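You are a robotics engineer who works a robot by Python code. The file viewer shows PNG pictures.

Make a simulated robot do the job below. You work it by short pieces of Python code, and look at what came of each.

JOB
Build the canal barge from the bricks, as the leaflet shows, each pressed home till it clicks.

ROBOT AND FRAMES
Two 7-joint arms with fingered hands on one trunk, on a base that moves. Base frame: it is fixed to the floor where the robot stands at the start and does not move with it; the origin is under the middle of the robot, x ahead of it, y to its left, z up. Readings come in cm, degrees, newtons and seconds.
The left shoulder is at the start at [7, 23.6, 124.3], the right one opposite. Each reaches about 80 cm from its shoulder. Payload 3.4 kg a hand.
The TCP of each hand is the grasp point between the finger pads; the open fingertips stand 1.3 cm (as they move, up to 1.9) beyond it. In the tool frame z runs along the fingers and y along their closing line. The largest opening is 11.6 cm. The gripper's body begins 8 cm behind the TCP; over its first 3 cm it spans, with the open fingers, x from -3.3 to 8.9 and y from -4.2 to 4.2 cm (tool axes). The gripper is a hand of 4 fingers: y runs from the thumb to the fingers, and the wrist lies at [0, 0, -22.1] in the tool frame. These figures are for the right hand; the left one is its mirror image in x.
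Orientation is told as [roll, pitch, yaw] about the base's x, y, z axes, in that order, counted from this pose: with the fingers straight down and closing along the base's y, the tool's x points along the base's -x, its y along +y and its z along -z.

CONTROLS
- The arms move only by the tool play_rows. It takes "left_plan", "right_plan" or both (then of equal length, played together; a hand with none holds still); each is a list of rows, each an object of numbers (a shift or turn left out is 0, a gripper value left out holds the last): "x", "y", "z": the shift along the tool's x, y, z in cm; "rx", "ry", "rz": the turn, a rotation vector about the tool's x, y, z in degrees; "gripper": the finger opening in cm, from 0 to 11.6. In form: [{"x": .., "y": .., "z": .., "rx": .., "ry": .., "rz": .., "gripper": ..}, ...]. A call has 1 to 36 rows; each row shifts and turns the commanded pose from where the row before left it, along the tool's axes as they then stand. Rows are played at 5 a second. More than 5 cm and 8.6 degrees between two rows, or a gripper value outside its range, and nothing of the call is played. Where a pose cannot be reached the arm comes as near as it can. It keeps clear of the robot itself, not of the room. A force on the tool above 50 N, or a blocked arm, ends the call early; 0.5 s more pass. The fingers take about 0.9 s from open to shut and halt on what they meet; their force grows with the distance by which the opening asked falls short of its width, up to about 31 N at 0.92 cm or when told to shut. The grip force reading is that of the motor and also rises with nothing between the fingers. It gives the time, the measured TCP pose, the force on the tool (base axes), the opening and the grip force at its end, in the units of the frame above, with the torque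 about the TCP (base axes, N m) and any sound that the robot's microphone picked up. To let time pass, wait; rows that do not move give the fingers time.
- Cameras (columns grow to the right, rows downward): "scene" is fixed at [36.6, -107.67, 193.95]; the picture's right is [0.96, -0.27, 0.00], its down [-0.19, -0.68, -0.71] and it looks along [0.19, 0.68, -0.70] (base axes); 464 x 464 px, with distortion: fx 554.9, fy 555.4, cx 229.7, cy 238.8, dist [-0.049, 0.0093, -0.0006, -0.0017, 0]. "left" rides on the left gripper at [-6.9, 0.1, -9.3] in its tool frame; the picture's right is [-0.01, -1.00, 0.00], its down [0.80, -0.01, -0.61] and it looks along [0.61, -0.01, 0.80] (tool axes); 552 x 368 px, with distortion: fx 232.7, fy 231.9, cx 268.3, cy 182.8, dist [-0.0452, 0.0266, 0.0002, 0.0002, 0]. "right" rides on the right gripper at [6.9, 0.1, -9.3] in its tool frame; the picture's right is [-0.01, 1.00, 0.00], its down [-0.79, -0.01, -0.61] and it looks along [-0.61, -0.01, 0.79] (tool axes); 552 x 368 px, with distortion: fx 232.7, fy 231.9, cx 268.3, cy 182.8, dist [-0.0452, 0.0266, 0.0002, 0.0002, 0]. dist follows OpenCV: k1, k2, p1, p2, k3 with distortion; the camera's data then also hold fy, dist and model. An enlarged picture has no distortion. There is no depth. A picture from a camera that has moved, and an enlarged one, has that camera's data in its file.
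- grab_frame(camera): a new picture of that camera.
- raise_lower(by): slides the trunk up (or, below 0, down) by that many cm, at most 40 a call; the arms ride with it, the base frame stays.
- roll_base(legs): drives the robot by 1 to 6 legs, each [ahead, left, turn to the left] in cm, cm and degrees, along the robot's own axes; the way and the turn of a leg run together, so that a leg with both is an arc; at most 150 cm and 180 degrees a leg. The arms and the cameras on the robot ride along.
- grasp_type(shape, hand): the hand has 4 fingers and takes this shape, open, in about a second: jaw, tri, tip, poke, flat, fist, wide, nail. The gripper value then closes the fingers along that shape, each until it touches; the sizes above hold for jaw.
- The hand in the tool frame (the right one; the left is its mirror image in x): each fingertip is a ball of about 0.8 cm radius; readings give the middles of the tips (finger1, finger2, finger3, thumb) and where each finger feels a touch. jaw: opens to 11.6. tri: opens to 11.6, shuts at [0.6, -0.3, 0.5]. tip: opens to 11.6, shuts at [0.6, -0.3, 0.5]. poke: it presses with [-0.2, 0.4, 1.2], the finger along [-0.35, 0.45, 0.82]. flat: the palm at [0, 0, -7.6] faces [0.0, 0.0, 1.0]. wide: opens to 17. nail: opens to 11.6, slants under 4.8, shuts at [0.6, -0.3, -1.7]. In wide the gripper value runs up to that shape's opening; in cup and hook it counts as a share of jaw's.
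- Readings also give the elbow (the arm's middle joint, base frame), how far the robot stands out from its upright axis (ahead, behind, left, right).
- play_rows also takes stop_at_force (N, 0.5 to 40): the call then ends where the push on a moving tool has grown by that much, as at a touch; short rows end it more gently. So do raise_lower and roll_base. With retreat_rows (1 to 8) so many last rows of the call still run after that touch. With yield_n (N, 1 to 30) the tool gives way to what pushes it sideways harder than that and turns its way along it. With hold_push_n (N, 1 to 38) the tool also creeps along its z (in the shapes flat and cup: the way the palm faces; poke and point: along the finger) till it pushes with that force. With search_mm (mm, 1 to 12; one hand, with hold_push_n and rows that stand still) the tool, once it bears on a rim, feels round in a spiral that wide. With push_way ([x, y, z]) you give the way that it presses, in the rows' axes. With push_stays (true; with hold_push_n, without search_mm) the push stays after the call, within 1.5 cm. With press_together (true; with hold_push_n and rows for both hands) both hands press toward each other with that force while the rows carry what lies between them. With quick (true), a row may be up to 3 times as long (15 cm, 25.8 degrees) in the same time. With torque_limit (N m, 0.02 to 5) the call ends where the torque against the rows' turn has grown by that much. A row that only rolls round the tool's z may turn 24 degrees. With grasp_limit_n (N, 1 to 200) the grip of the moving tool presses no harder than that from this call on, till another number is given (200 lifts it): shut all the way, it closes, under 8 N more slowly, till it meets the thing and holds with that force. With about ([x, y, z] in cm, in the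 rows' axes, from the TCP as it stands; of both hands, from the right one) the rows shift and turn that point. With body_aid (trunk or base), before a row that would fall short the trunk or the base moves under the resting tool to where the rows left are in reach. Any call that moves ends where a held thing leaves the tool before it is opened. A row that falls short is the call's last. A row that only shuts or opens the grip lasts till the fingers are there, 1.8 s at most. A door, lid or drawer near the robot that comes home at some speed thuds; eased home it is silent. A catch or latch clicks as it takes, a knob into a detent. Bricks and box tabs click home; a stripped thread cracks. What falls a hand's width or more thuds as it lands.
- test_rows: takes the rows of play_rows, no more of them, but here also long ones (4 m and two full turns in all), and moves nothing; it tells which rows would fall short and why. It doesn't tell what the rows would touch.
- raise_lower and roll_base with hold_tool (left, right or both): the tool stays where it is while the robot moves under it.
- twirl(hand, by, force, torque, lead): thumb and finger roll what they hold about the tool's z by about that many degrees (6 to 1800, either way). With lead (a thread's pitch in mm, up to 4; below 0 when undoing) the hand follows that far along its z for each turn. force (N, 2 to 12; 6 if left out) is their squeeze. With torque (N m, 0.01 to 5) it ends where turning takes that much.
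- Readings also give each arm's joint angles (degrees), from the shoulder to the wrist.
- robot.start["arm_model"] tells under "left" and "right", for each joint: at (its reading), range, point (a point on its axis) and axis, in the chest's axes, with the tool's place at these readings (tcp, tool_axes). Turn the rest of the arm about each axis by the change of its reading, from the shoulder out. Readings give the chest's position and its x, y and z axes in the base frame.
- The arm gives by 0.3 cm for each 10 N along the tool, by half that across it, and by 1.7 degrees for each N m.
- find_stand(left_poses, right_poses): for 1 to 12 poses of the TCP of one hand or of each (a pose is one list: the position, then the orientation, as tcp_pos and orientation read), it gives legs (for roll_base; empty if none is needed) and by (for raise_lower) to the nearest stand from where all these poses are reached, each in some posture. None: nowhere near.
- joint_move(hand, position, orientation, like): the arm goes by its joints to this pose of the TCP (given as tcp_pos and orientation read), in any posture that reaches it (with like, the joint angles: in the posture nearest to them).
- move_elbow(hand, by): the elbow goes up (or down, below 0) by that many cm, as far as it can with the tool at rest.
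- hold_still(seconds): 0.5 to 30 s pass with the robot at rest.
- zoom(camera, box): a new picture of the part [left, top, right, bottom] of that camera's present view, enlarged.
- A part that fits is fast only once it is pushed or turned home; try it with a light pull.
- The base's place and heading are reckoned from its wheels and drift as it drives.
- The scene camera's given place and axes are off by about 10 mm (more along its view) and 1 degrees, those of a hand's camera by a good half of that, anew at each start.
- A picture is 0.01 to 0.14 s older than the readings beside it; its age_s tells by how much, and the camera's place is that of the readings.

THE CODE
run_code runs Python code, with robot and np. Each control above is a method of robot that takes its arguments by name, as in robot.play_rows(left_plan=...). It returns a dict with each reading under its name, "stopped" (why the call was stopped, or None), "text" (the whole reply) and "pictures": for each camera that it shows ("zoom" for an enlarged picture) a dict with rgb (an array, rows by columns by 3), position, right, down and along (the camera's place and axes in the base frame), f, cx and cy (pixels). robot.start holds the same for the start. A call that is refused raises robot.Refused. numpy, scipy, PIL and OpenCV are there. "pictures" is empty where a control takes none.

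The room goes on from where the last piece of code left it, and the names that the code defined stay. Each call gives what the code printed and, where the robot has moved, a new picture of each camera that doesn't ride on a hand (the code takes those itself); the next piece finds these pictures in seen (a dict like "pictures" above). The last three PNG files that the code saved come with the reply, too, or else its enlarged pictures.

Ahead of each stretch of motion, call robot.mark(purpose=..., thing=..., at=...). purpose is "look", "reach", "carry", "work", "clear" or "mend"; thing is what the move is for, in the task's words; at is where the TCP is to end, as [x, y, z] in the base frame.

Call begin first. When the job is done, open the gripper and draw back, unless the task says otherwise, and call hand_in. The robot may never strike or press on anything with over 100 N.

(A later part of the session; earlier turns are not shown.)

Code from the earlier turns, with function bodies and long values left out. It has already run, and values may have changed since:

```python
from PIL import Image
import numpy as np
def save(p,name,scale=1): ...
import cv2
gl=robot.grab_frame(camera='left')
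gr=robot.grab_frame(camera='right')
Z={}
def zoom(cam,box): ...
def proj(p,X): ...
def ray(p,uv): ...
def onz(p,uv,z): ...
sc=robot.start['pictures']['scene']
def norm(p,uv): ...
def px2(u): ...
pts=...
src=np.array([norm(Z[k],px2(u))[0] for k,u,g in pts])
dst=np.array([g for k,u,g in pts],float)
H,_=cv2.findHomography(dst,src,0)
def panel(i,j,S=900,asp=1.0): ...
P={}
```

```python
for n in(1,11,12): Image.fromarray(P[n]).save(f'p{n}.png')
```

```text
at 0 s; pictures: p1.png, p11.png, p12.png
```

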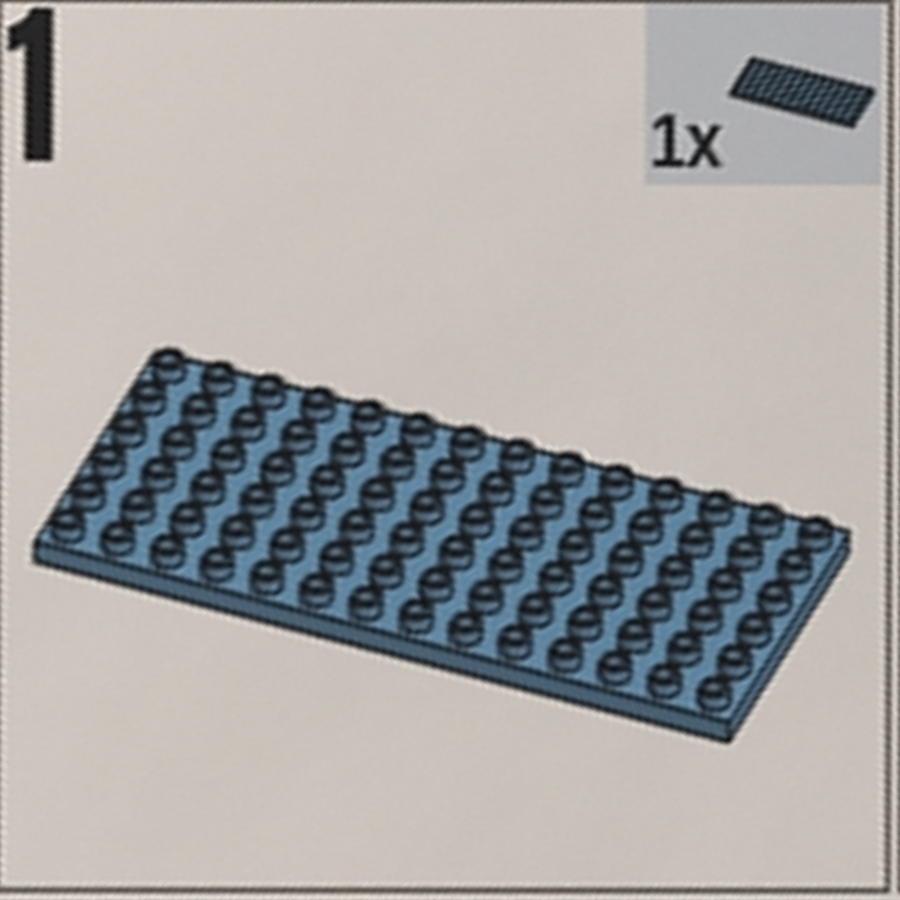

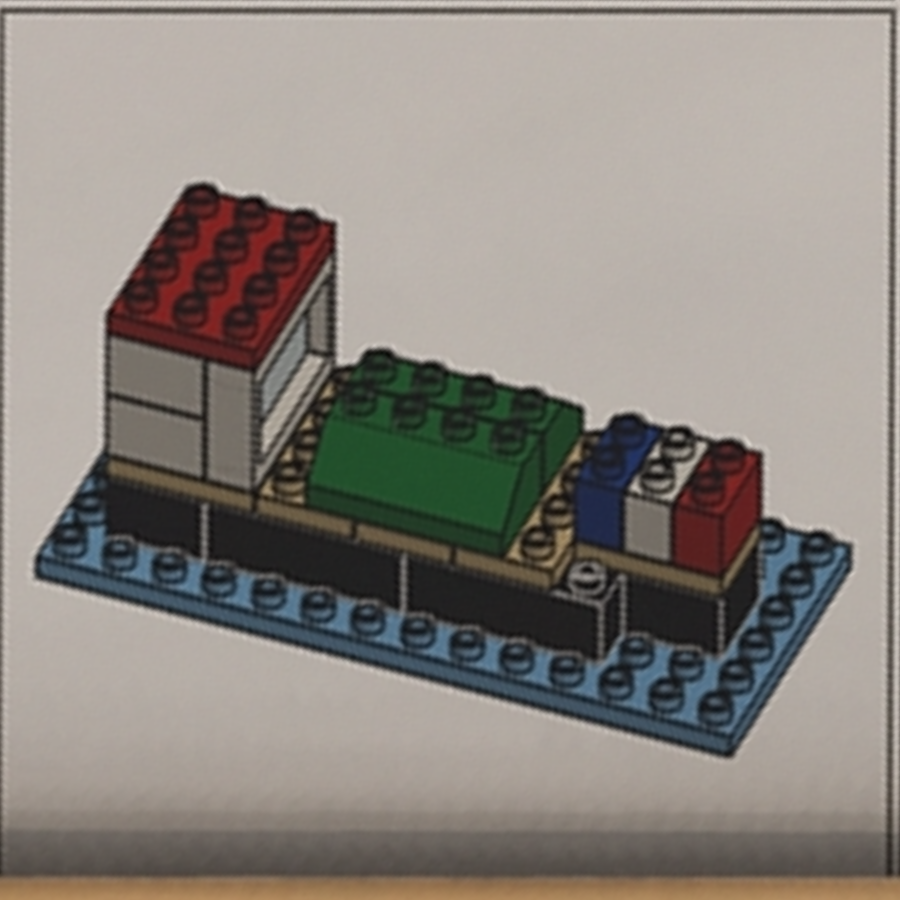

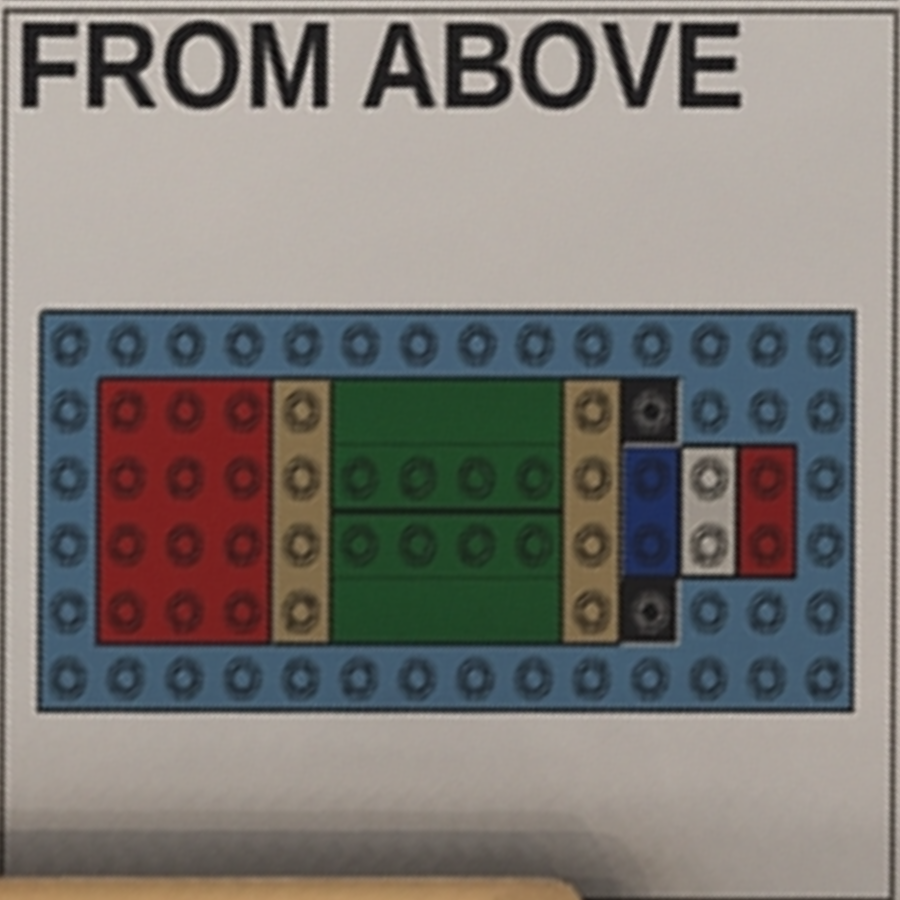

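```python
R0a=zoom('right',[140,220,240,300]); R0b=zoom('right',[270,150,400,290]); L0=zoom('left',[150,0,400,130])
print(R0a['rgb'].shape,R0b['rgb'].shape,L0['rgb'].shape)
save(R0a,'z1.png',2);save(R0b,'z2.png',2);save(L0,'z3.png',2)
Sp=zoom('scene',[310,300,425,415]); St=zoom('scene',[135,140,315,290])
```

```text
(372, 552, 3) (372, 552, 3) (372, 552, 3)
at 0 s; pictures: z1.png, z2.png, z3.png
```

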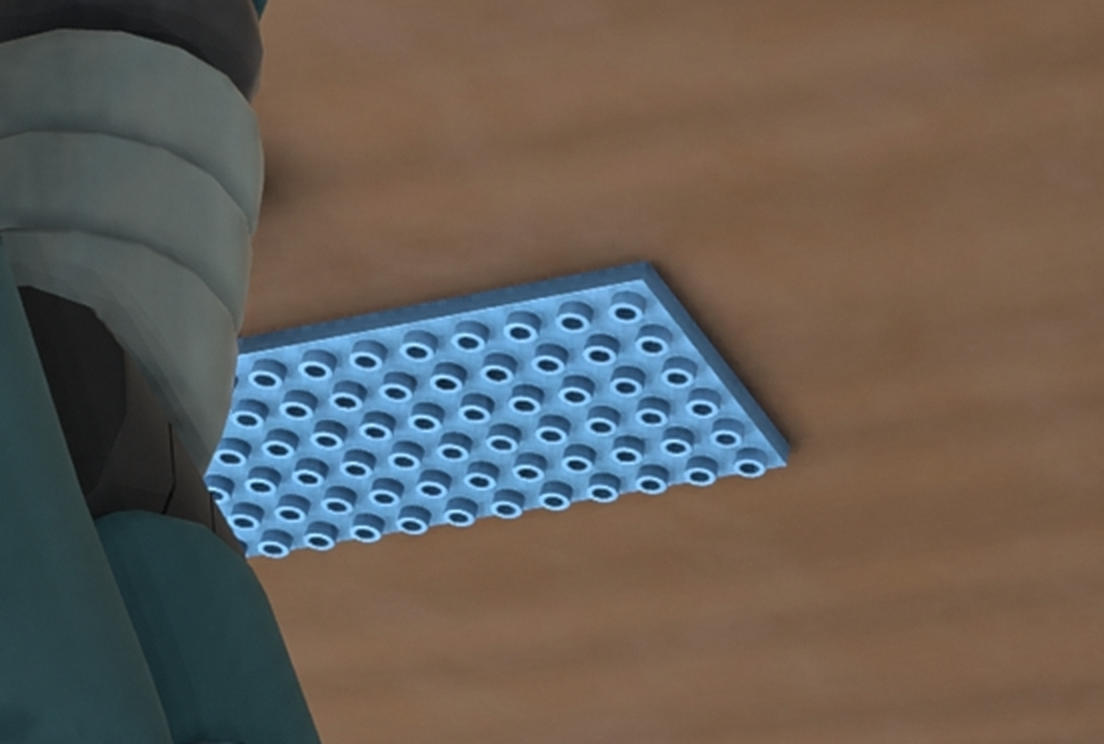

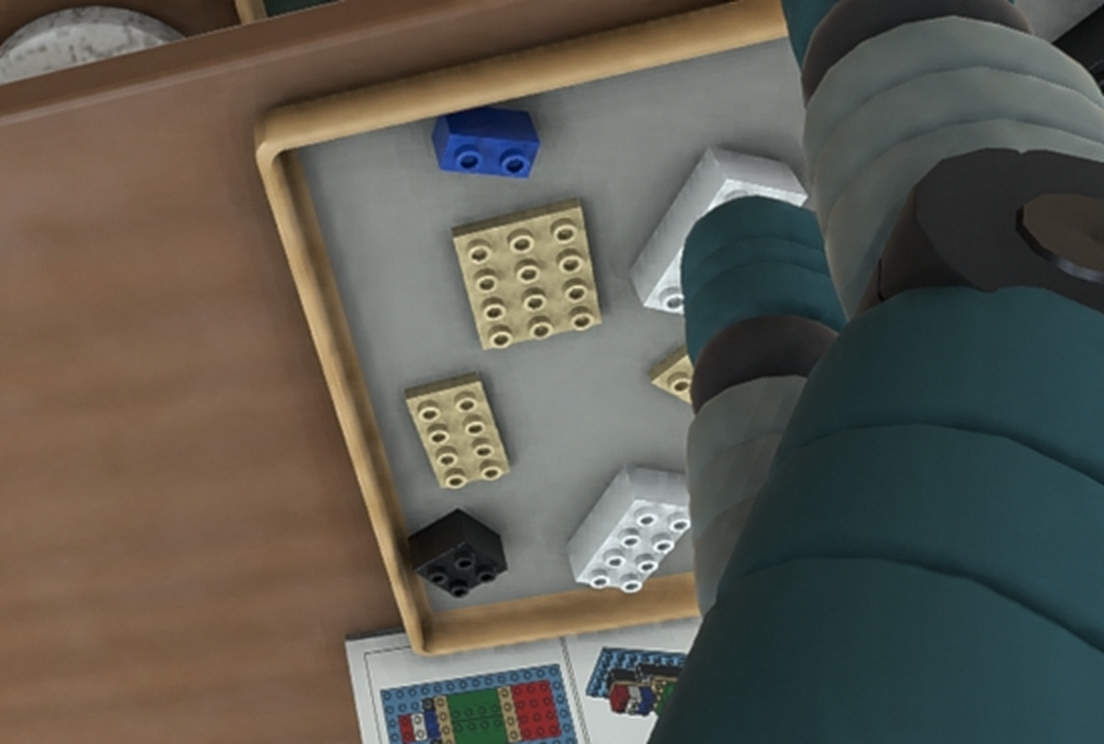

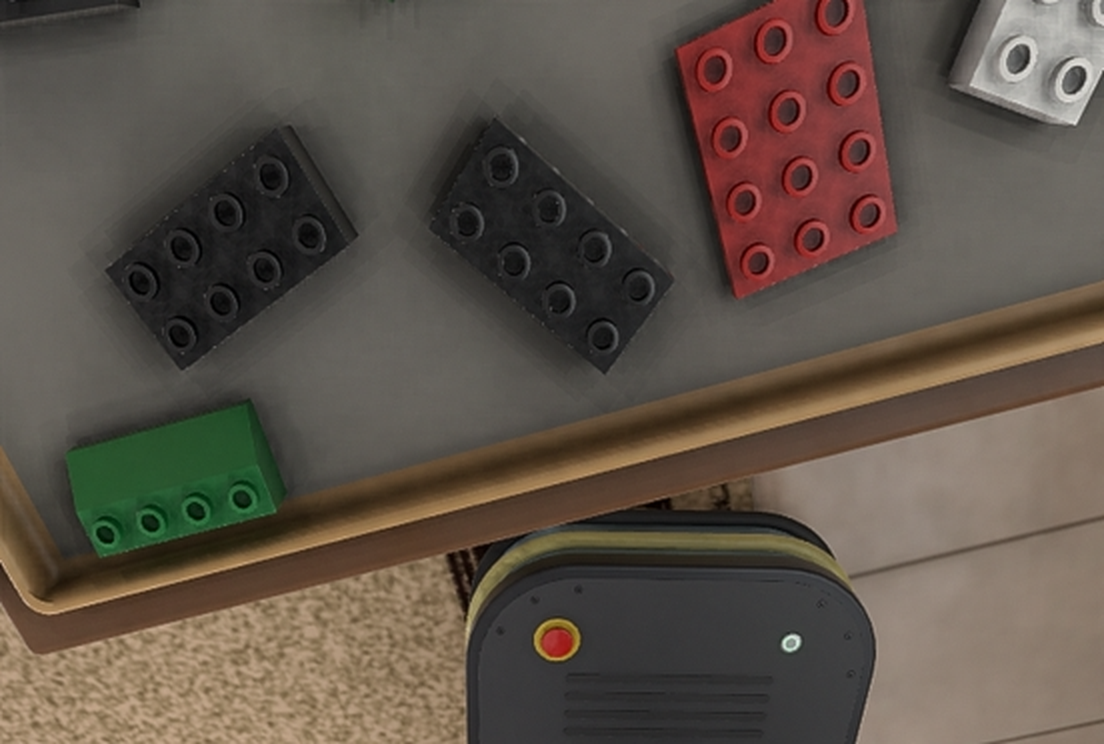

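```python
S3=zoom('scene',[280,295,425,430])
def tri(obs):
    A=np.zeros((3,3));b=np.zeros(3);ds=[]
    for p,uv in obs:
        d=ray(p,uv)[0]; d/=np.linalg.norm(d); M=np.eye(3)-np.outer(d,d); A+=M; b+=M@np.asarray(p['position']); ds.append((M,np.asarray(p['position'])))
    X=np.linalg.solve(A,b); return X.round(2),[round(np.linalg.norm(M@(X-o)),2) for M,o in ds]
print(tri([(R0a,px2((626,312))),(S3,px2((284,229)))]))
print(tri([(R0a,px2((749,468))),(S3,px2((443,146)))]))
print(tri([(R0a,px2((265,380))),(S3,px2((476,439)))]))
# tan 3x4
print(tri([(R0b,px2((479,253))),(St,px2((439,685)))]))
print(tri([(R0b,px2((582,322))),(St,px2((480,614)))]))
# red plate
print(tri([(L0,px2((757,262))),(St,px2((233,519)))]))
print(tri([(L0,px2((868,214))),(St,px2((266,547)))]))
# blue
gl0=gl['pictures']['left']; gr0=gr['pictures']['right']
print(tri([(gl0,px2((941,68))),(R0b,px2((467,160)))]))
print(tri([(gl0,px2((914,65))),(R0b,px2((514,164)))]))
print(tri([(gl0,px2((914,65))),(St,px2((340,685)))]))
for z in (78,80,82,84):
    q=onz(S3,px2([(284,229),(443,146),(657,639),(823,538)]),z); print(z,q.round(1).tolist(),np.linalg.norm(q[0]-q[1])/5,np.linalg.norm(q[0]-q[2])/13)
```

```text
(array([ 81.54, -36.02,  85.83]), [np.float64(1.42), np.float64(1.42)])
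(array([ 89.05, -33.9 ,  85.83]), [np.float64(1.46), np.float64(1.46)])
(array([ 84.58, -46.76,  85.86]), [np.float64(1.37), np.float64(1.37)])
(array([62.85, -7.79, 86.48]), [np.float64(1.4), np.float64(1.4)])
(array([66.12, -3.57, 86.88]), [np.float64(1.44), np.float64(1.44)])
(array([55.65,  8.03, 84.07]), [np.float64(1.02), np.float64(1.02)])
(array([56.98,  4.8 , 84.61]), [np.float64(1.14), np.float64(1.14)])
(array([58.94, -8.66, 88.7 ]), [np.float64(0.66), np.float64(0.66)])
(array([59.12, -7.02, 88.67]), [np.float64(0.63), np.float64(0.63)])
(array([58.17, -8.52, 86.91]), [np.float64(1.3), np.float64(1.3)])
78 [[83.5, -32.2, 78.0], [91.5, -30.1, 78.0], [89.5, -53.3, 78.0], [97.5, -51.1, 78.0]] 1.6627399535506124 1.6847799234789602
80 [[82.7, -33.5, 80.0], [90.6, -31.4, 80.0], [88.6, -54.2, 80.0], [96.5, -52.1, 80.0]] 1.6340596611219689 1.655719467705283
82 [[81.9, -34.8, 82.0], [89.6, -32.8, 82.0], [87.7, -55.2, 82.0], [95.4, -53.1, 82.0]] 1.6053793686933258 1.6266590119316053
84 [[81.1, -36.1, 84.0], [88.7, -34.1, 84.0], [86.8, -56.1, 84.0], [94.4, -54.1, 84.0]] 1.576699076264679 1.5975985561579278
at 0 s; pictures: 028_zoom.png
```

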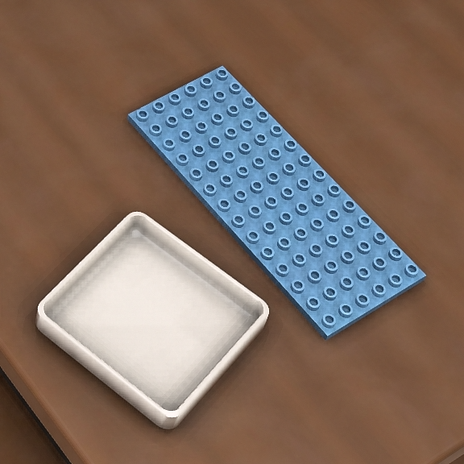

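```python
from scipy.optimize import least_squares
from scipy.spatial.transform import Rotation as Rot
PT=1.6
def Rz(a):
    a=np.radians(a); return np.array([[np.cos(a),-np.sin(a),0],[np.sin(a),np.cos(a),0],[0,0,1]])
def fitflat(p,uv,ij,x0):
    ij=np.asarray(ij,float)*PT; L=np.c_[ij,np.zeros(len(ij))]
    f=lambda x:(proj(p,L@Rz(x[3]).T+x[:3])-uv).ravel()
    s=least_squares(f,x0); return s.x.round(2),np.abs(s.fun).max().round(2)
# u along -y, v along +x
print(fitflat(R0a,px2([(626,312),(749,468),(265,380),(274,549),(467,341),(554,501)]),[(0,0),(0,5),(7,0),(10,5),(3,0),(4,5)],[82,-35,84,-75]))
print(fitflat(S3,px2([(284,229),(443,146),(657,639),(823,538)]),[(0,0),(0,5),(13,0),(13,5)],[82,-35,84,-75]))
print('red L',fitflat(L0,px2([(757,262),(868,214),(713,69),(834,13),(787,111)]),[(0,0),(2,0),(0,3),(2,3),(1,2)],[56,8,84,-75]))
print('tan R',fitflat(R0b,px2([(479,253),(564,233),(501,339),(582,322)]),[(2,0),(0,0),(2,3),(0,3)],[62,-5,84,-75]))
print('tan S',fitflat(St,px2([(439,685),(405,655),(515,643),(480,614)]),[(2,0),(0,0),(2,3),(0,3)],[62,-5,84,-75]))
# table edge, from scene
for nm,uv in dict(e1=(143,215),e2=(215,312),e3=(328,463),far1=(400,247),far2=(463,295),r=(463,403)).items(): print(nm,onz(sc,[uv],83).round(1))
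print('floor things',onz(sc,[(150,345),(225,463),(90,360),(103,440)],0).round(1))
print('left cam table corner',onz(gl0,px2([(310,277),(1100,85)]),83).round(1))
print('right cam shelf foot',onz(gr0,px2([(757,68),(335,198),(293,80),(220,25)]),0).round(1))
print('base front',onz(gl0,px2([(600,218),(512,270),(697,280)]),25).round(1))
Image.fromarray(sc['rgb']).resize((1160,1160),Image.LANCZOS).save('s.png')
```

```text
(array([ 82.74, -35.43,  86.4 , -74.34]), np.float64(0.82))
(array([ 81.17, -36.03,  83.73, -74.22]), np.float64(0.99))
red L (array([ 57.25,   8.74,  88.61, -67.64]), np.float64(0.58))
tan R (array([ 62.91,  -3.87,  87.07, -72.22]), np.float64(0.37))
tan S (array([ 60.9 ,  -6.2 ,  86.09, -68.6 ]), np.float64(1.77))
e1 [[45.2 17.  83. ]]
e2 [[ 56.6 -23.8  83. ]]
e3 [[ 68.8 -67.6  83. ]]
far1 [[112.5 -16.   83. ]]
far2 [[120.1 -36.4  83. ]]
r [[102.9 -63.6  83. ]]
floor things [[ 41.   29.5   0. ]
 [ 57.7 -27.4   0. ]
 [ 16.1  28.9   0. ]
 [ 17.   -7.    0. ]]
left cam table corner [[ 41.9  36.7  83. ]
 [ 57.7 -25.1  83. ]]
right cam shelf foot [[ 42.8  32.    0. ]
 [ 70.6 -69.9   0. ]
 [ 44.  -72.4   0. ]
 [ 33.9 -84.6   0. ]]
base front [[ 27.1   1.9  25. ]
 [ 14.8  20.9  25. ]
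 [ 12.8 -21.9  25. ]]
at 0 s; pictures: s.png
```

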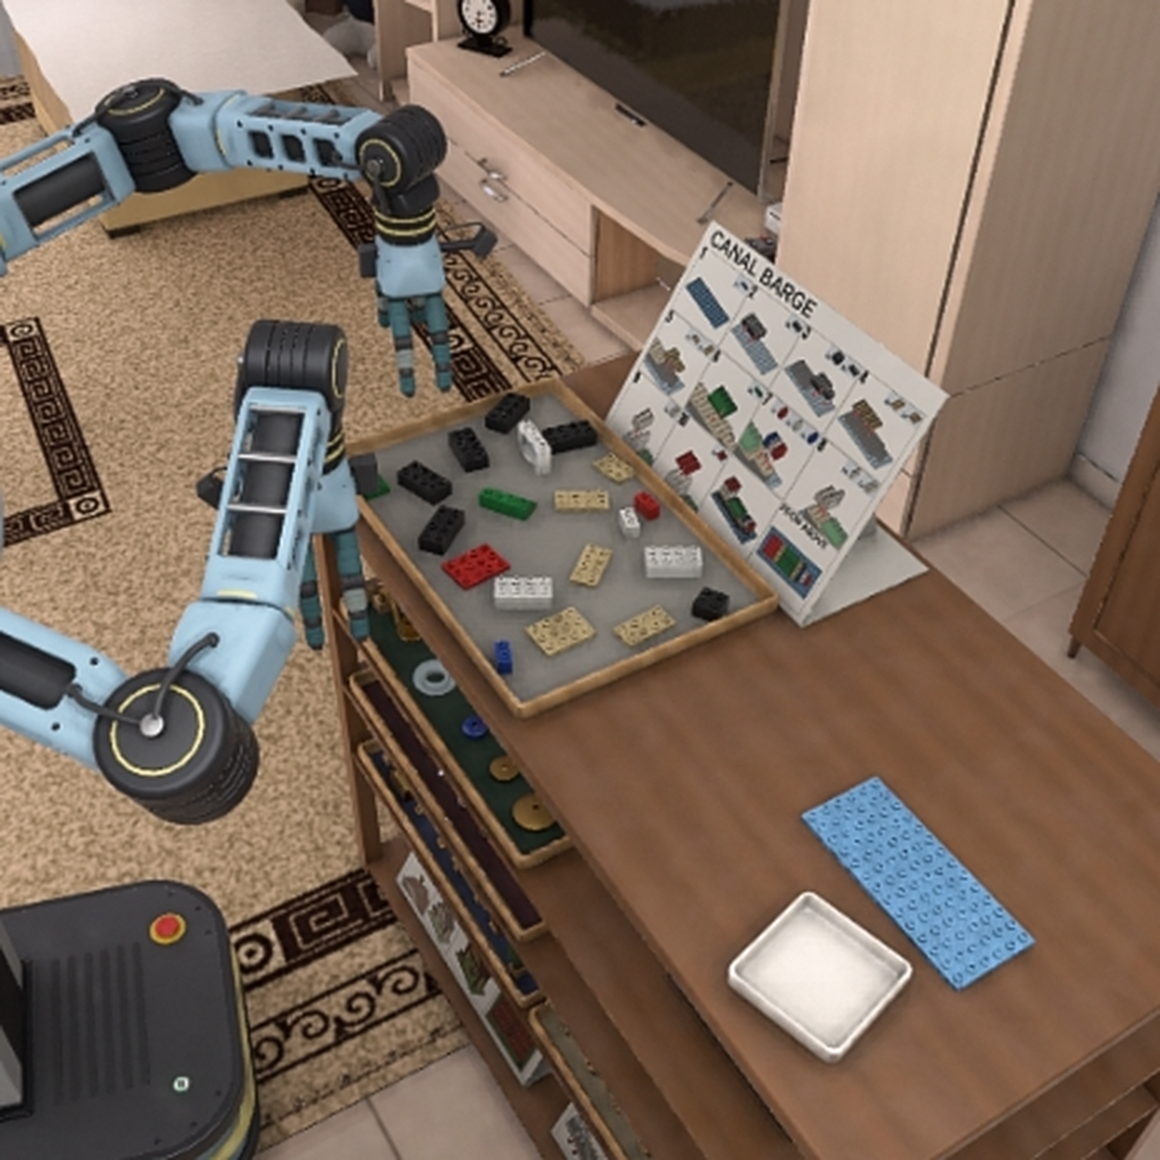

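```python
import time,os,sys
print(os.cpu_count(), sys.version)
for m in('numba','matplotlib','torch','skimage'):
    try: __import__(m); print(m,'ok')
    except Exception as e: print(m,'no')
L1=zoom('left',[285,0,377,61]); S4=zoom('scene',[165,195,242,272]); S5=zoom('scene',[165,145,242,222])
save(L1,'z1.png',2);save(S4,'z2.png',2);save(S5,'z3.png',2)
```

```text
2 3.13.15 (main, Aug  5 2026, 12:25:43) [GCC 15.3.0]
numba no
matplotlib no
torch no
skimage no
at 0 s; pictures: z1.png, z2.png, z3.png
```

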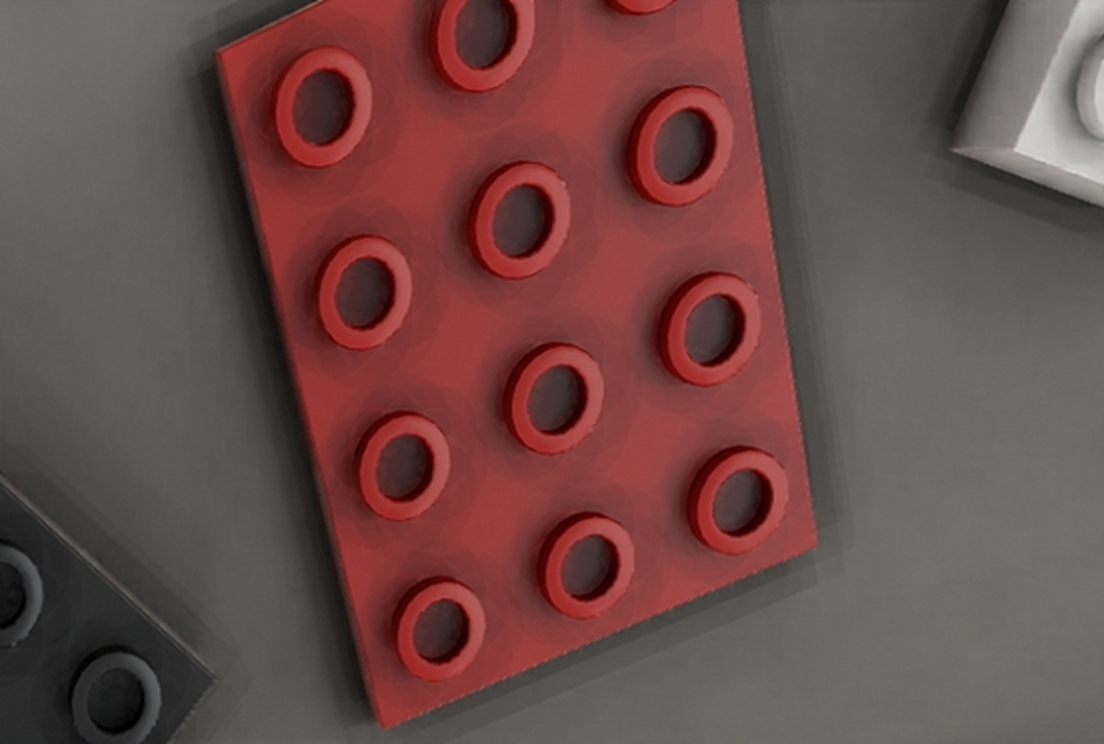

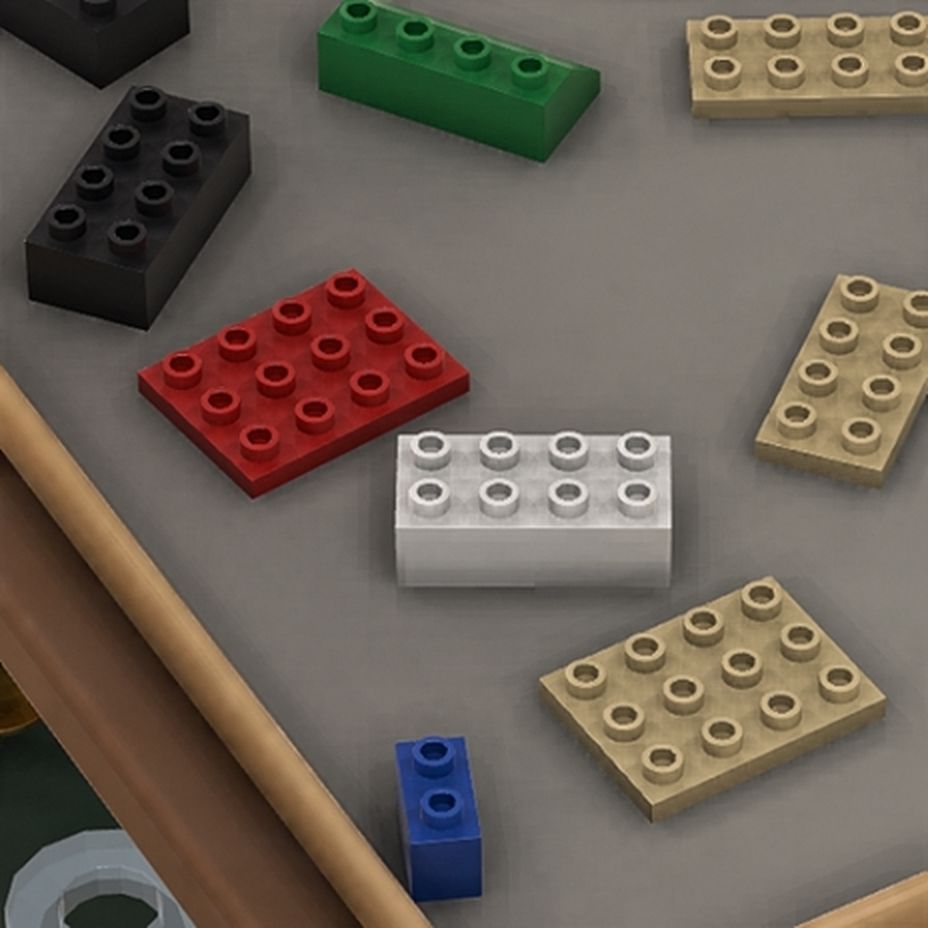

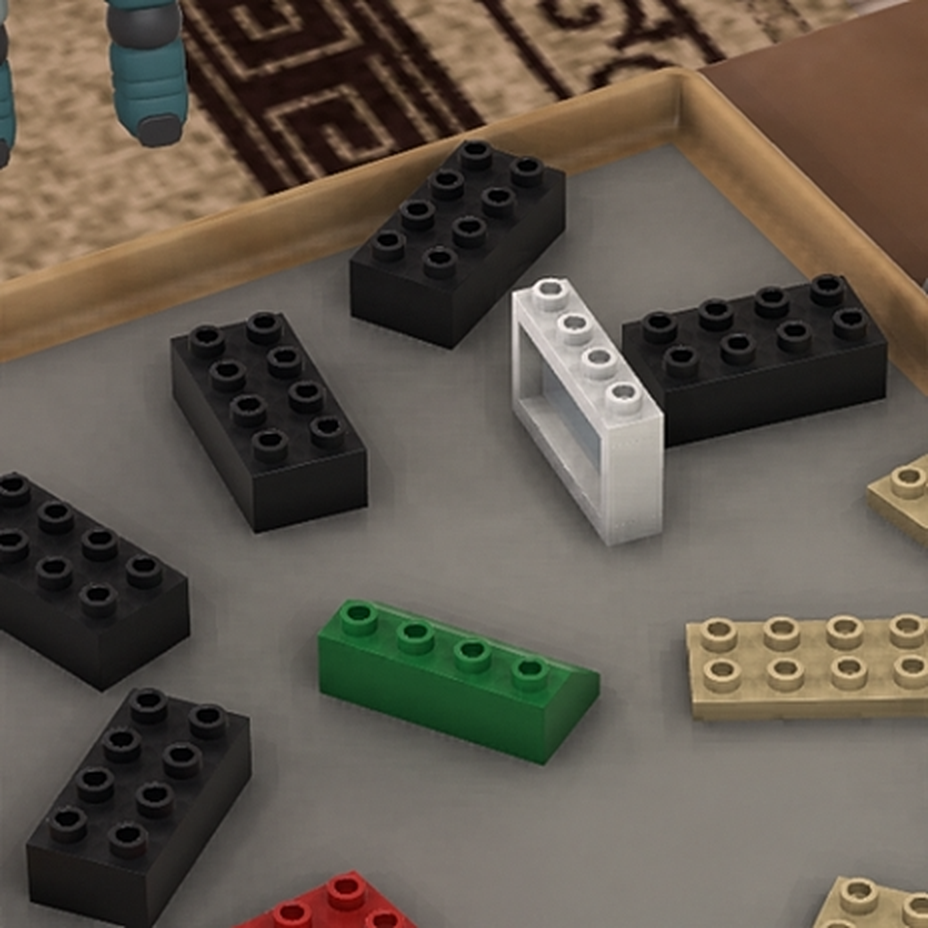

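```python
src=r'''
import numpy as np, cv2
from PIL import Image
from scipy.optimize import least_squares
from scipy.spatial.transform import Rotation as Rot
from scipy.ndimage import map_coordinates
G=dict(P=1.6,rs=0.45,rh=0.285,hs=0.34,gap=0.02,hb=1.92,hp=0.64,lip=0.35)
def T4(R=None,t=None):
    T=np.eye(4)
    if R is not None: T[:3,:3]=R
    if t is not None: T[:3,3]=t
    return T
def TX(x,y,z,yaw=0): return T4(Rz(yaw),[x,y,z])
def D6(d): return T4(Rot.from_rotvec(np.radians(d[3:6])).as_matrix(),d[:3])
def ap(T,X): return np.asarray(X,float)@T[:3,:3].T+T[:3,3]
inv=np.linalg.inv
def yawof(T): return np.degrees(np.arctan2(T[1,0],T[0,0]))
def wrap(a,m=360): return (a+m/2)%m-m/2
def desc(T):
    return 'pos %s yaw %.2f tilt %s'%(T[:3,3].round(3),yawof(T),np.degrees(T[:2,2]).round(2))
def camT(p):
    R=np.c_[p['right'],p['down'],p['along']]; U,_,V=np.linalg.svd(R); return T4(U@V,p['position'])
def pcam(p,Xc):
    a=Xc[:,0]/Xc[:,2]; b=Xc[:,1]/Xc[:,2]
    if p.get('dist') is not None:
        k1,k2,p1,p2,k3=p['dist']; r2=a*a+b*b; s=1+k1*r2+k2*r2**2+k3*r2**3
        a,b=a*s+2*p1*a*b+p2*(r2+2*a*a), b*s+p1*(r2+2*b*b)+2*p2*a*b
    return np.c_[p['f']*a+p['cx'], p.get('fy',p['f'])*b+p['cy']]
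def hgt(k): return {'b':G['hb'],'p':G['hp'],'s':G['hb'],'w':2*G['hb']}[k[0]]
def studs(k):
    kind,nx,ny=k; P=G['P']
    S=np.array([[(i-(nx-1)/2)*P,(j-(ny-1)/2)*P] for i in range(nx) for j in range(ny)])
    if kind=='s': S=S[S[:,1]>0]
    return S
def model(k,c,step=0.2,na=20):
    """edge samples (points, tangents, type) of a piece; c: camera in the piece's frame"""
    kind,nx,ny=k; P=G['P']; h=hgt(k); a=nx*P/2-G['gap']; b=ny*P/2-G['gap']; E=[]
    if kind=='s': prof=[(-b,0),(b,0),(b,h),(0,h),(-b,G['lip'])]
    else: prof=[(-b,0),(b,0),(b,h),(-b,h)]
    for i,(y,z) in enumerate(prof):
        y2,z2=prof[(i+1)%len(prof)]
        E.append(((-a,y,z),(a,y,z),0 if z>0 else 1))
        for x in(-a,a): E.append(((x,y,z),(x,y2,z2),0 if max(z,z2)>0 else 1))
    X=[];Tn=[];ty=[]
    for A,B,t in E:
        A=np.array(A,float);B=np.array(B,float);L=np.linalg.norm(B-A); n=max(1,int(L/step))
        s=(np.arange(n)+0.5)/n; X.append(A+s[:,None]*(B-A)); Tn.append(np.tile((B-A)/L,(n,1))); ty+= [t]*n
    th=np.arange(na)*2*np.pi/na; cs=np.c_[np.cos(th),np.sin(th),0*th]; tg=np.c_[-np.sin(th),np.cos(th),0*th]
    for s in studs(k):
        for r,z,t in((G['rs'],h+G['hs'],2),(G['rh'],h+G['hs'],3),(G['rs'],h,4)):
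            X.append(cs*r+[s[0],s[1],z]); Tn.append(tg); ty+=[t]*na
    return np.vstack(X),np.vstack(Tn),np.array(ty)
def hidden(k,X,c,eps=0.012):
    """X, c in the piece's frame: is the way from X to c blocked by the piece"""
    kind,nx,ny=k; P=G['P']; h=hgt(k); a=nx*P/2-G['gap']; b=ny*P/2-G['gap']
    N=[(1,0,0,a),(-1,0,0,a),(0,1,0,b),(0,-1,0,b),(0,0,1,h),(0,0,-1,0)]
    if kind=='s':
        n=np.array([0,-(h-G['lip']),b]); n=n/np.linalg.norm(n); N.append((*n,n[2]*h))
    N=np.array(N,float); d=c-X; den=d@N[:,:3].T; num=N[:,3]-eps-X@N[:,:3].T
    den=np.where(np.abs(den)<1e-9,1e-9,den); t=num/den
    t0=np.where(den<0,t,0).max(1); t1=np.where(den>0,t,1).min(1); hid=np.maximum(t0,0)<t1
    S=studs(k); dz=np.where(np.abs(d[:,2])<1e-9,1e-9,d[:,2])
    ta=(h-X[:,2])/dz; tb=(h+G['hs']-eps-X[:,2])/dz; lo=np.maximum(np.minimum(ta,tb),0); hi=np.minimum(np.maximum(ta,tb),1)
    q=S[None]-X[:,None,:2]; dd=(d[:,:2]**2).sum(1)+1e-12
    tc=np.clip((q*d[:,None,:2]).sum(2)/dd[:,None],lo[:,None],hi[:,None])
    r=np.linalg.norm(q-tc[:,:,None]*d[:,None,:2],axis=2)
    return hid|((r<G['rs']-eps).any(1)&(lo<hi))
def prep(p):
    if '_im' not in p:
        im=(np.asarray(p['rgb']).astype(np.float32)/255+0.01)**0.6*255
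        p['_im']=cv2.GaussianBlur(im,(0,0),0.7)
    return p['_im']
def visible(p,C,k,T,others=(),step=0.2,na=20):
    c=ap(inv(T),C[:3,3]); X,Tn,ty=model(k,c,step,na)
    M=inv(C)@T; Xc=ap(M,X); uv=pcam(p,Xc); H,W=p['rgb'].shape[:2]
    ok=(Xc[:,2]>1)&(uv[:,0]>3)&(uv[:,0]<W-4)&(uv[:,1]>3)&(uv[:,1]<H-4)&(np.abs(Xc[:,:2]).max(1)<1.6*Xc[:,2])
    idx=np.where(ok)[0]; idx=idx[~hidden(k,X[idx],c)]
    for k2,T2 in others:
        if len(idx): idx=idx[~hidden(k2,ap(inv(T2)@T,X[idx]),ap(inv(T2),C[:3,3]),eps=-0.03)]
    if p.get('_mask') is not None and len(idx): idx=idx[~p['_mask'][uv[idx,1].round().astype(int),uv[idx,0].round().astype(int)]]
    t=pcam(p,ap(M,X[idx]+0.01*Tn[idx]))-uv[idx]; t/=np.linalg.norm(t,axis=1)[:,None]+1e-12
    return dict(idx=idx,X=X[idx],uv=uv[idx],n=np.c_[-t[:,1],t[:,0]],ty=ty[idx],z=Xc[idx,2])
def profiles(p,uv,n,s):
    im=prep(p); t=np.c_[n[:,1],-n[:,0]]; out=0
    for o in(-1,0,1):
        q=(uv[:,None]+o*t[:,None]+s[None,:,None]*n[:,None]).astype(np.float32)
        out=out+cv2.remap(im,q[...,0],q[...,1],cv2.INTER_LINEAR,borderMode=cv2.BORDER_REPLICATE)/3
    return out
def match(p,v,wcm):
    """nearest strong edge along each normal, within wcm (cm at the thing)"""
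    if len(v['uv'])==0: return None
    w=max(1.5,wcm*p['f']/np.median(v['z'])); s=np.arange(-np.ceil(w)-1,np.ceil(w)+1.01,0.5)
    pr=profiles(p,v['uv'],v['n'],s); g=np.linalg.norm(pr[:,2:]-pr[:,:-2],axis=2); s=s[1:-1]
    pk=(g[:,1:-1]>=g[:,:-2])&(g[:,1:-1]>g[:,2:])
    sc_=np.where(pk,np.sqrt(g[:,1:-1])*np.exp(-0.5*(s[1:-1]/(0.8*w))**2),0); j=sc_.argmax(1)+1; i=np.arange(len(j))
    a,b,c=g[i,j-1],g[i,j],g[i,j+1]; off=s[j]+0.5*np.clip(0.5*(a-c)/(a-2*b+c-1e-9),-1,1)
    ok=(sc_.max(1)>0)&(b>4)
    wt=np.clip(b/15,0,1)*np.array([1,0.6,1,1,0.4])[v['ty']]
    return dict(X=v['X'][ok],idx=v['idx'][ok],q=(v['uv']+off[:,None]*v['n'])[ok],n=v['n'][ok],w=wt[ok],z=v['z'][ok],ty=v['ty'][ok],nv=len(ok))
def resid(p,C,T,m,X=None):
    uv=pcam(p,ap(inv(C)@T,m['X'] if X is None else X)); return ((uv-m['q'])*m['n']).sum(1)
def score(p,C,T,v):
    uv=pcam(p,ap(inv(C)@T,v['X'])); pr=profiles(p,uv,v['n'],np.array([-1.,1.]))
    return np.minimum(np.linalg.norm(pr[:,1]-pr[:,0],axis=1),30).mean()
def overlay(p,C,items,others=(),scale=2,crop=None):
    im=cv2.resize(((np.asarray(p['rgb'])/255.)**0.7*255).astype(np.uint8),None,fx=scale,fy=scale,interpolation=cv2.INTER_CUBIC)
    for i,(k,T) in enumerate(items):
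        v=visible(p,C,k,T,[o for j,o in enumerate(items) if j!=i]+list(others))
        for u in v['uv']: cv2.circle(im,tuple((((u+0.5)*scale-0.5)*8).round().astype(int).tolist()),7,(255,0,255),-1,cv2.LINE_AA,3)
    return im
def track(views,parts,T,dof=(0,1,2,5),ws=(0.25,0.15,0.1,0.06,0.04),others=(),prior=None):
    """views: (picture, camera pose); parts: (kind, pose in the group); T: the group's pose"""
    dof=list(dof); T0=T.copy(); x=np.zeros(len(dof))
    def mk(x):
        d=np.zeros(6); d[dof]=x; return T0@D6(d)
    for w in ws:
        T=mk(x); M=[]
        for p,C in views:
            for i,(k,L) in enumerate(parts):
                m=match(p,visible(p,C,k,T@L,[(k2,T@L2) for j,(k2,L2) in enumerate(parts) if j!=i]+list(others)),w)
                if m is not None and len(m['X'])>3: M.append((p,C,L,m))
        if not M: return T,dict(n=0),[]
        for it in range(3):
            def f(x):
                Tx=mk(x); return np.concatenate([resid(p,C,Tx@L,m) for p,C,L,m in M])
            r=f(x); J=np.stack([(f(x+1e-3*e)-r)/1e-3 for e in np.eye(len(x))],1)
            sg=np.concatenate([np.maximum(0.5,0.3*w*p['f']/m['z']) for p,C,L,m in M])
            W=np.concatenate([m['w'] for p,C,L,m in M])/(1+(r/sg)**2)
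            A=J.T@(W[:,None]*J)+1e-3*np.eye(len(x)); b=J.T@(W*r)
            if prior is not None:
                pw=1/np.array(prior,float)[dof]**2; A=A+np.diag(pw); b=b+pw*x
            x=x-np.linalg.solve(A,b)
    r=f(x); nv=sum(m['nv'] for p,C,L,m in M)
    return mk(x),dict(n=nv,inl=round(float((np.abs(r)<1).sum()/nv),2),med=round(float(np.median(np.abs(r))),2),sd=np.sqrt(np.diag(inv(A))).round(3)),M
'''
open('lib.py','w').write(src); exec(src)
B24=('b',4,2);B22=('b',2,2);B12=('b',2,1);P24=('p',4,2);P34=('p',4,3);P23=('p',3,2);SL=('s',4,2);WN=('w',4,1);BASE=('p',14,6)
I4=np.eye(4)
def initstuds(p,C,k,uv,ij,z):
    # first guess from clicked stud tops; ij are stud indices
    L=np.c_[(np.array(ij,float)-[(k[1]-1)/2,(k[2]-1)/2])*G['P'],np.full(len(ij),hgt(k)+G['hs'])]
    q=dict(p,position=C[:3,3],right=C[:3,0],down=C[:3,1],along=C[:3,2]); W=onz(q,uv,z+hgt(k)+G['hs'])
    a=np.degrees(np.arctan2(*(W[1]-W[0])[1::-1])-np.arctan2(*(L[1]-L[0])[1::-1]))
    T=TX(0,0,0,a); T[:3,3]=W.mean(0)-ap(T,L).mean(0); return T
Tw=initstuds(S4,camT(S4),B24,px2([(429,492),(637,492)]),[(0,0),(3,0)],84.5)
Tw,info,M=track([(S4,camT(S4))],[(B24,I4)],Tw); print(desc(Tw),info)
Tt=initstuds(S4,camT(S4),P34,px2([(662,758),(839,679)]),[(0,0),(3,0)],84.5)
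Tt,info,M=track([(S4,camT(S4))],[(P34,I4)],Tt); print(desc(Tt),info)
Image.fromarray(overlay(S4,camT(S4),[(B24,Tw),(P34,Tt)],scale=3)[550:1300,500:1392]).save('o1.png')
Tb=initstuds(R0a,camT(R0a),BASE,px2([(626,312),(265,380)]),[(0,0),(7,0)],85.4)
Tb,info,M=track([(R0a,camT(R0a))],[(BASE,I4)],Tb,dof=range(6)); print(desc(Tb),info)
Image.fromarray(overlay(R0a,camT(R0a),[(BASE,Tb)],scale=4)[450:1200,400:1650]).save('o2.png')
```

```text
pos [61.47   0.847 83.713] yaw -15.62 tilt [0. 0.] {'n': 575, 'inl': 0.87, 'med': 0.37, 'sd': array([0.009, 0.169, 0.165, 0.135])}
pos [64.165 -4.95  83.102] yaw 17.18 tilt [0. 0.] {'n': 784, 'inl': 0.83, 'med': 0.5, 'sd': array([0.085, 0.143, 0.172, 0.106])}
pos [ 89.151 -44.289  85.558] yaw -74.51 tilt [0.71 0.13] {'n': 4639, 'inl': 0.71, 'med': 0.48, 'sd': array([0.024, 0.028, 0.021, 0.041, 0.034, 0.035])}
at 0 s; pictures: o1.png, o2.png
```

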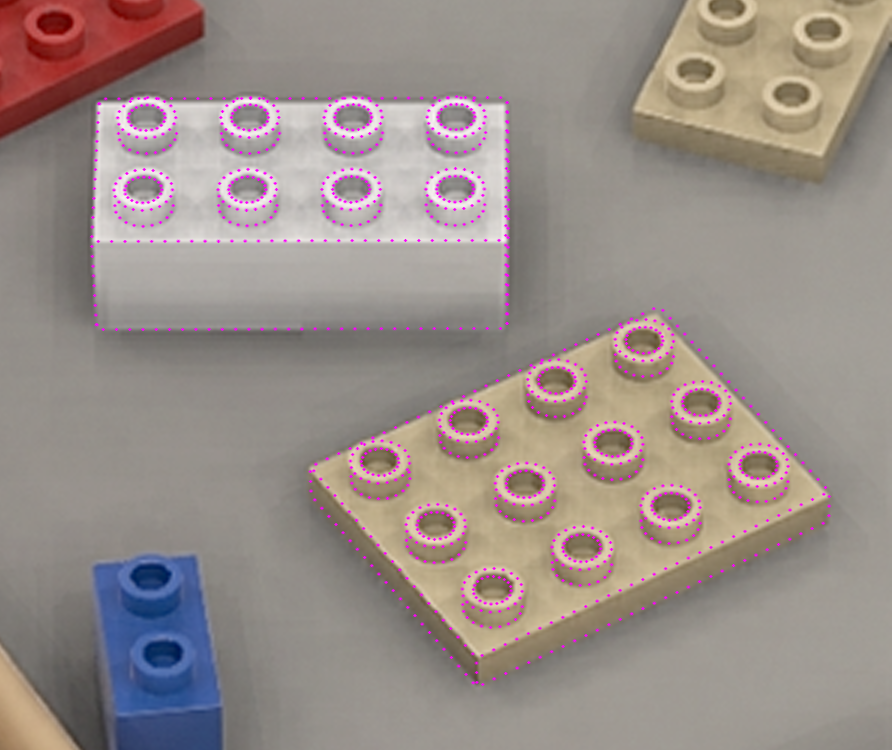

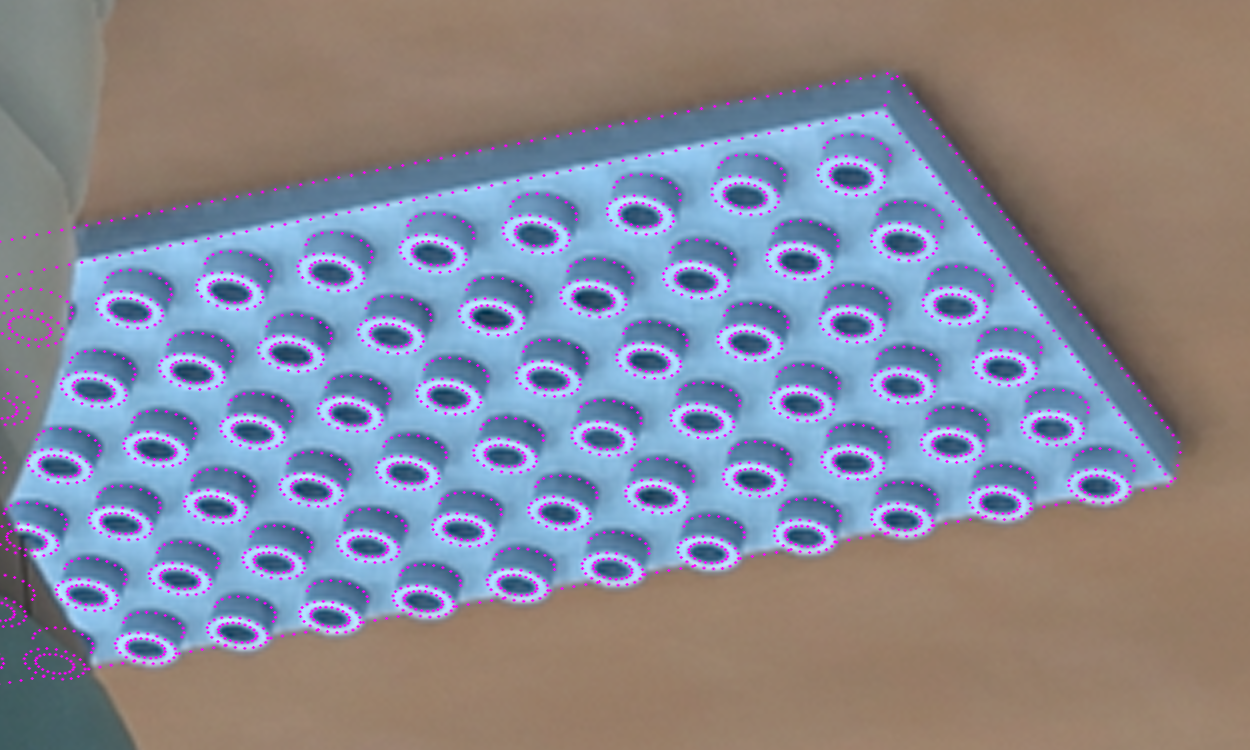

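```python
S6=zoom('scene',[220,165,297,242]); S7=zoom('scene',[220,200,297,277]); S8=zoom('scene',[135,150,212,227])
Sp1=zoom('scene',[315,303,392,380]); Sp2=zoom('scene',[342,322,419,399])
Cs=camT(St)
# clicked stud tops in the 2x picture St
cl={'K1':(B24,[(316,203),(360,167)],[(0,1),(3,1)]),
    'K2':(B24,[(430,242),(513,224)],[(0,1),(3,1)]),
    'K3':(B24,[(272,294),(243,245)],[(0,1),(3,1)]),
    'K4':(B24,[(197,369),(142,324)],[(0,1),(3,1)]),
    'K5':(B24,[(185,457),(219,405)],[(0,1),(3,1)]),
    'K6':(B22,[(747,591),(762,571)],[(0,1),(1,1)]),
    'T34':(P34,[(439,685),(515,643)],[(0,0),(3,0)]),
    'Ta':(P24,[(460,372),(543,371)],[(0,1),(3,1)]),
    'Tb':(P24,[(495,540),(522,485)],[(0,1),(3,1)]),
    'Tc':(P24,[(589,645),(657,612)],[(0,1),(3,1)]),
    'T23':(P23,[(563,298),(599,323)],[(0,1),(2,1)]),
    'G1':(SL,[(382,391),(308,366)],[(0,1),(3,1)]),
    'Wa':(B24,[(338,572),(427,572)],[(0,0),(3,0)]),
    'Wb':(B24,[(650,508),(736,508)],[(0,0),(3,0)]),
    'WN':(WN,[(391,228),(423,272)],[(0,0),(3,0)]),
    'R34':(P34,[(266,547),(336,513)],[(0,0),(3,0)]),
    'bl':(B12,[(343,705),(340,683)],[(0,0),(1,0)]),
    'wh':(B12,[(605,427),(597,409)],[(0,0),(1,0)]),
    're':(B12,[(645,390),(629,374)],[(0,0),(1,0)])}
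KIND={n:c[0] for n,c in cl.items()}; PS={}
sv=[(p,Cs) for p in(S4,S5,S6,S7,S8)]
for n,(k,uv,ij) in cl.items(): PS[n]=initstuds(St,Cs,k,px2(uv),ij,83.6)
for rep in range(2):
  for n in cl:
    oth=[(KIND[m],PS[m]) for m in PS if m!=n and np.linalg.norm(PS[m][:3,3]-PS[n][:3,3])<9]
    PS[n],info,M=track(sv,[(KIND[n],I4)],PS[n],dof=(0,1,5) if rep==0 else (0,1,2,5),others=oth,ws=(0.3,0.2,0.15,0.1,0.06) if rep==0 else (0.1,0.06,0.06))
    if rep: print(n,desc(PS[n]),info)
Image.fromarray(overlay(St,Cs,[(KIND[n],PS[n]) for n in PS],scale=3)[150:1200]).save('o1.png')
```

```text
K1 pos [68.313 36.04  81.922] yaw 45.65 tilt [0. 0.] {'n': 1125, 'inl': 0.75, 'med': 0.52, 'sd': array([0.221, 0.147, 0.199, 0.131])}
K2 pos [74.647 28.698 82.05 ] yaw 4.51 tilt [0. 0.] {'n': 1003, 'inl': 0.79, 'med': 0.51, 'sd': array([0.092, 0.248, 0.205, 0.14 ])}
K3 pos [61.412 28.934 82.682] yaw 97.26 tilt [0. 0.] {'n': 1138, 'inl': 0.82, 'med': 0.49, 'sd': array([0.224, 0.07 , 0.185, 0.096])}
K4 pos [54.95  24.589 81.77 ] yaw 117.59 tilt [0. 0.] {'n': 1133, 'inl': 0.37, 'med': 0.9, 'sd': array([0.294, 0.209, 0.297, 0.178])}
K5 pos [55.148 15.752 81.934] yaw 53.52 tilt [0. 0.] {'n': 1734, 'inl': 0.81, 'med': 0.48, 'sd': array([0.147, 0.077, 0.146, 0.076])}
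K6 pos [81.763 -5.082 81.946] yaw 45.97 tilt [0. 0.] {'n': 534, 'inl': 0.79, 'med': 0.41, 'sd': array([0.307, 0.113, 0.319, 0.239])}
T34 pos [64.174 -4.936 83.069] yaw 17.28 tilt [0. 0.] {'n': 1298, 'inl': 0.8, 'med': 0.51, 'sd': array([0.073, 0.115, 0.142, 0.085])}
Ta pos [72.536 15.578 83.171] yaw -13.54 tilt [0. 0.] {'n': 1756, 'inl': 0.87, 'med': 0.4, 'sd': array([0.007, 0.15 , 0.129, 0.091])}
Tb pos [70.659  5.164 82.224] yaw 55.25 tilt [0. 0.] {'n': 1689, 'inl': 0.87, 'med': 0.42, 'sd': array([0.142, 0.046, 0.14 , 0.073])}
Tc pos [73.512 -6.278 82.556] yaw 19.30 tilt [0. 0.] {'n': 555, 'inl': 0.8, 'med': 0.5, 'sd': array([0.138, 0.168, 0.223, 0.141])}
T23 pos [78.118 20.183 83.297] yaw -64.90 tilt [0. 0.] {'n': 511, 'inl': 0.86, 'med': 0.42, 'sd': array([0.285, 0.265, 0.318, 0.209])}
G1 pos [63.589 16.578 83.973] yaw 138.19 tilt [0. 0.] {'n': 1050, 'inl': 0.83, 'med': 0.51, 'sd': array([0.1  , 0.174, 0.172, 0.13 ])}
Wa pos [61.478  0.881 83.679] yaw -15.45 tilt [0. 0.] {'n': 663, 'inl': 0.9, 'med': 0.35, 'sd': array([0.006, 0.142, 0.138, 0.123])}
Wb pos [79.386  1.356 83.37 ] yaw -14.99 tilt [0. 0.] {'n': 1154, 'inl': 0.85, 'med': 0.41, 'sd': array([0.016, 0.137, 0.128, 0.103])}
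WN pos [69.206 25.491 83.005] yaw -81.34 tilt [0. 0.] {'n': 471, 'inl': 0.7, 'med': 0.51, 'sd': array([0.384, 0.157, 0.323, 0.155])}
R34 pos [57.552  8.078 82.905] yaw 21.53 tilt [0. 0.] {'n': 1365, 'inl': 0.8, 'med': 0.5, 'sd': array([0.08 , 0.129, 0.142, 0.09 ])}
bl pos [57.155 -7.255 82.846] yaw 82.46 tilt [0. 0.] {'n': 197, 'inl': 0.8, 'med': 0.34, 'sd': array([0.605, 0.041, 0.645, 0.288])}
wh pos [76.533  9.018 83.497] yaw 87.93 tilt [0. 0.] {'n': 386, 'inl': 0.85, 'med': 0.38, 'sd': array([0.488, 0.147, 0.449, 0.287])}
re pos [79.652 11.886 83.146] yaw 106.16 tilt [0. 0.] {'n': 289, 'inl': 0.83, 'med': 0.45, 'sd': array([0.448, 0.325, 0.478, 0.407])}
at 0 s; pictures: o1.png
```

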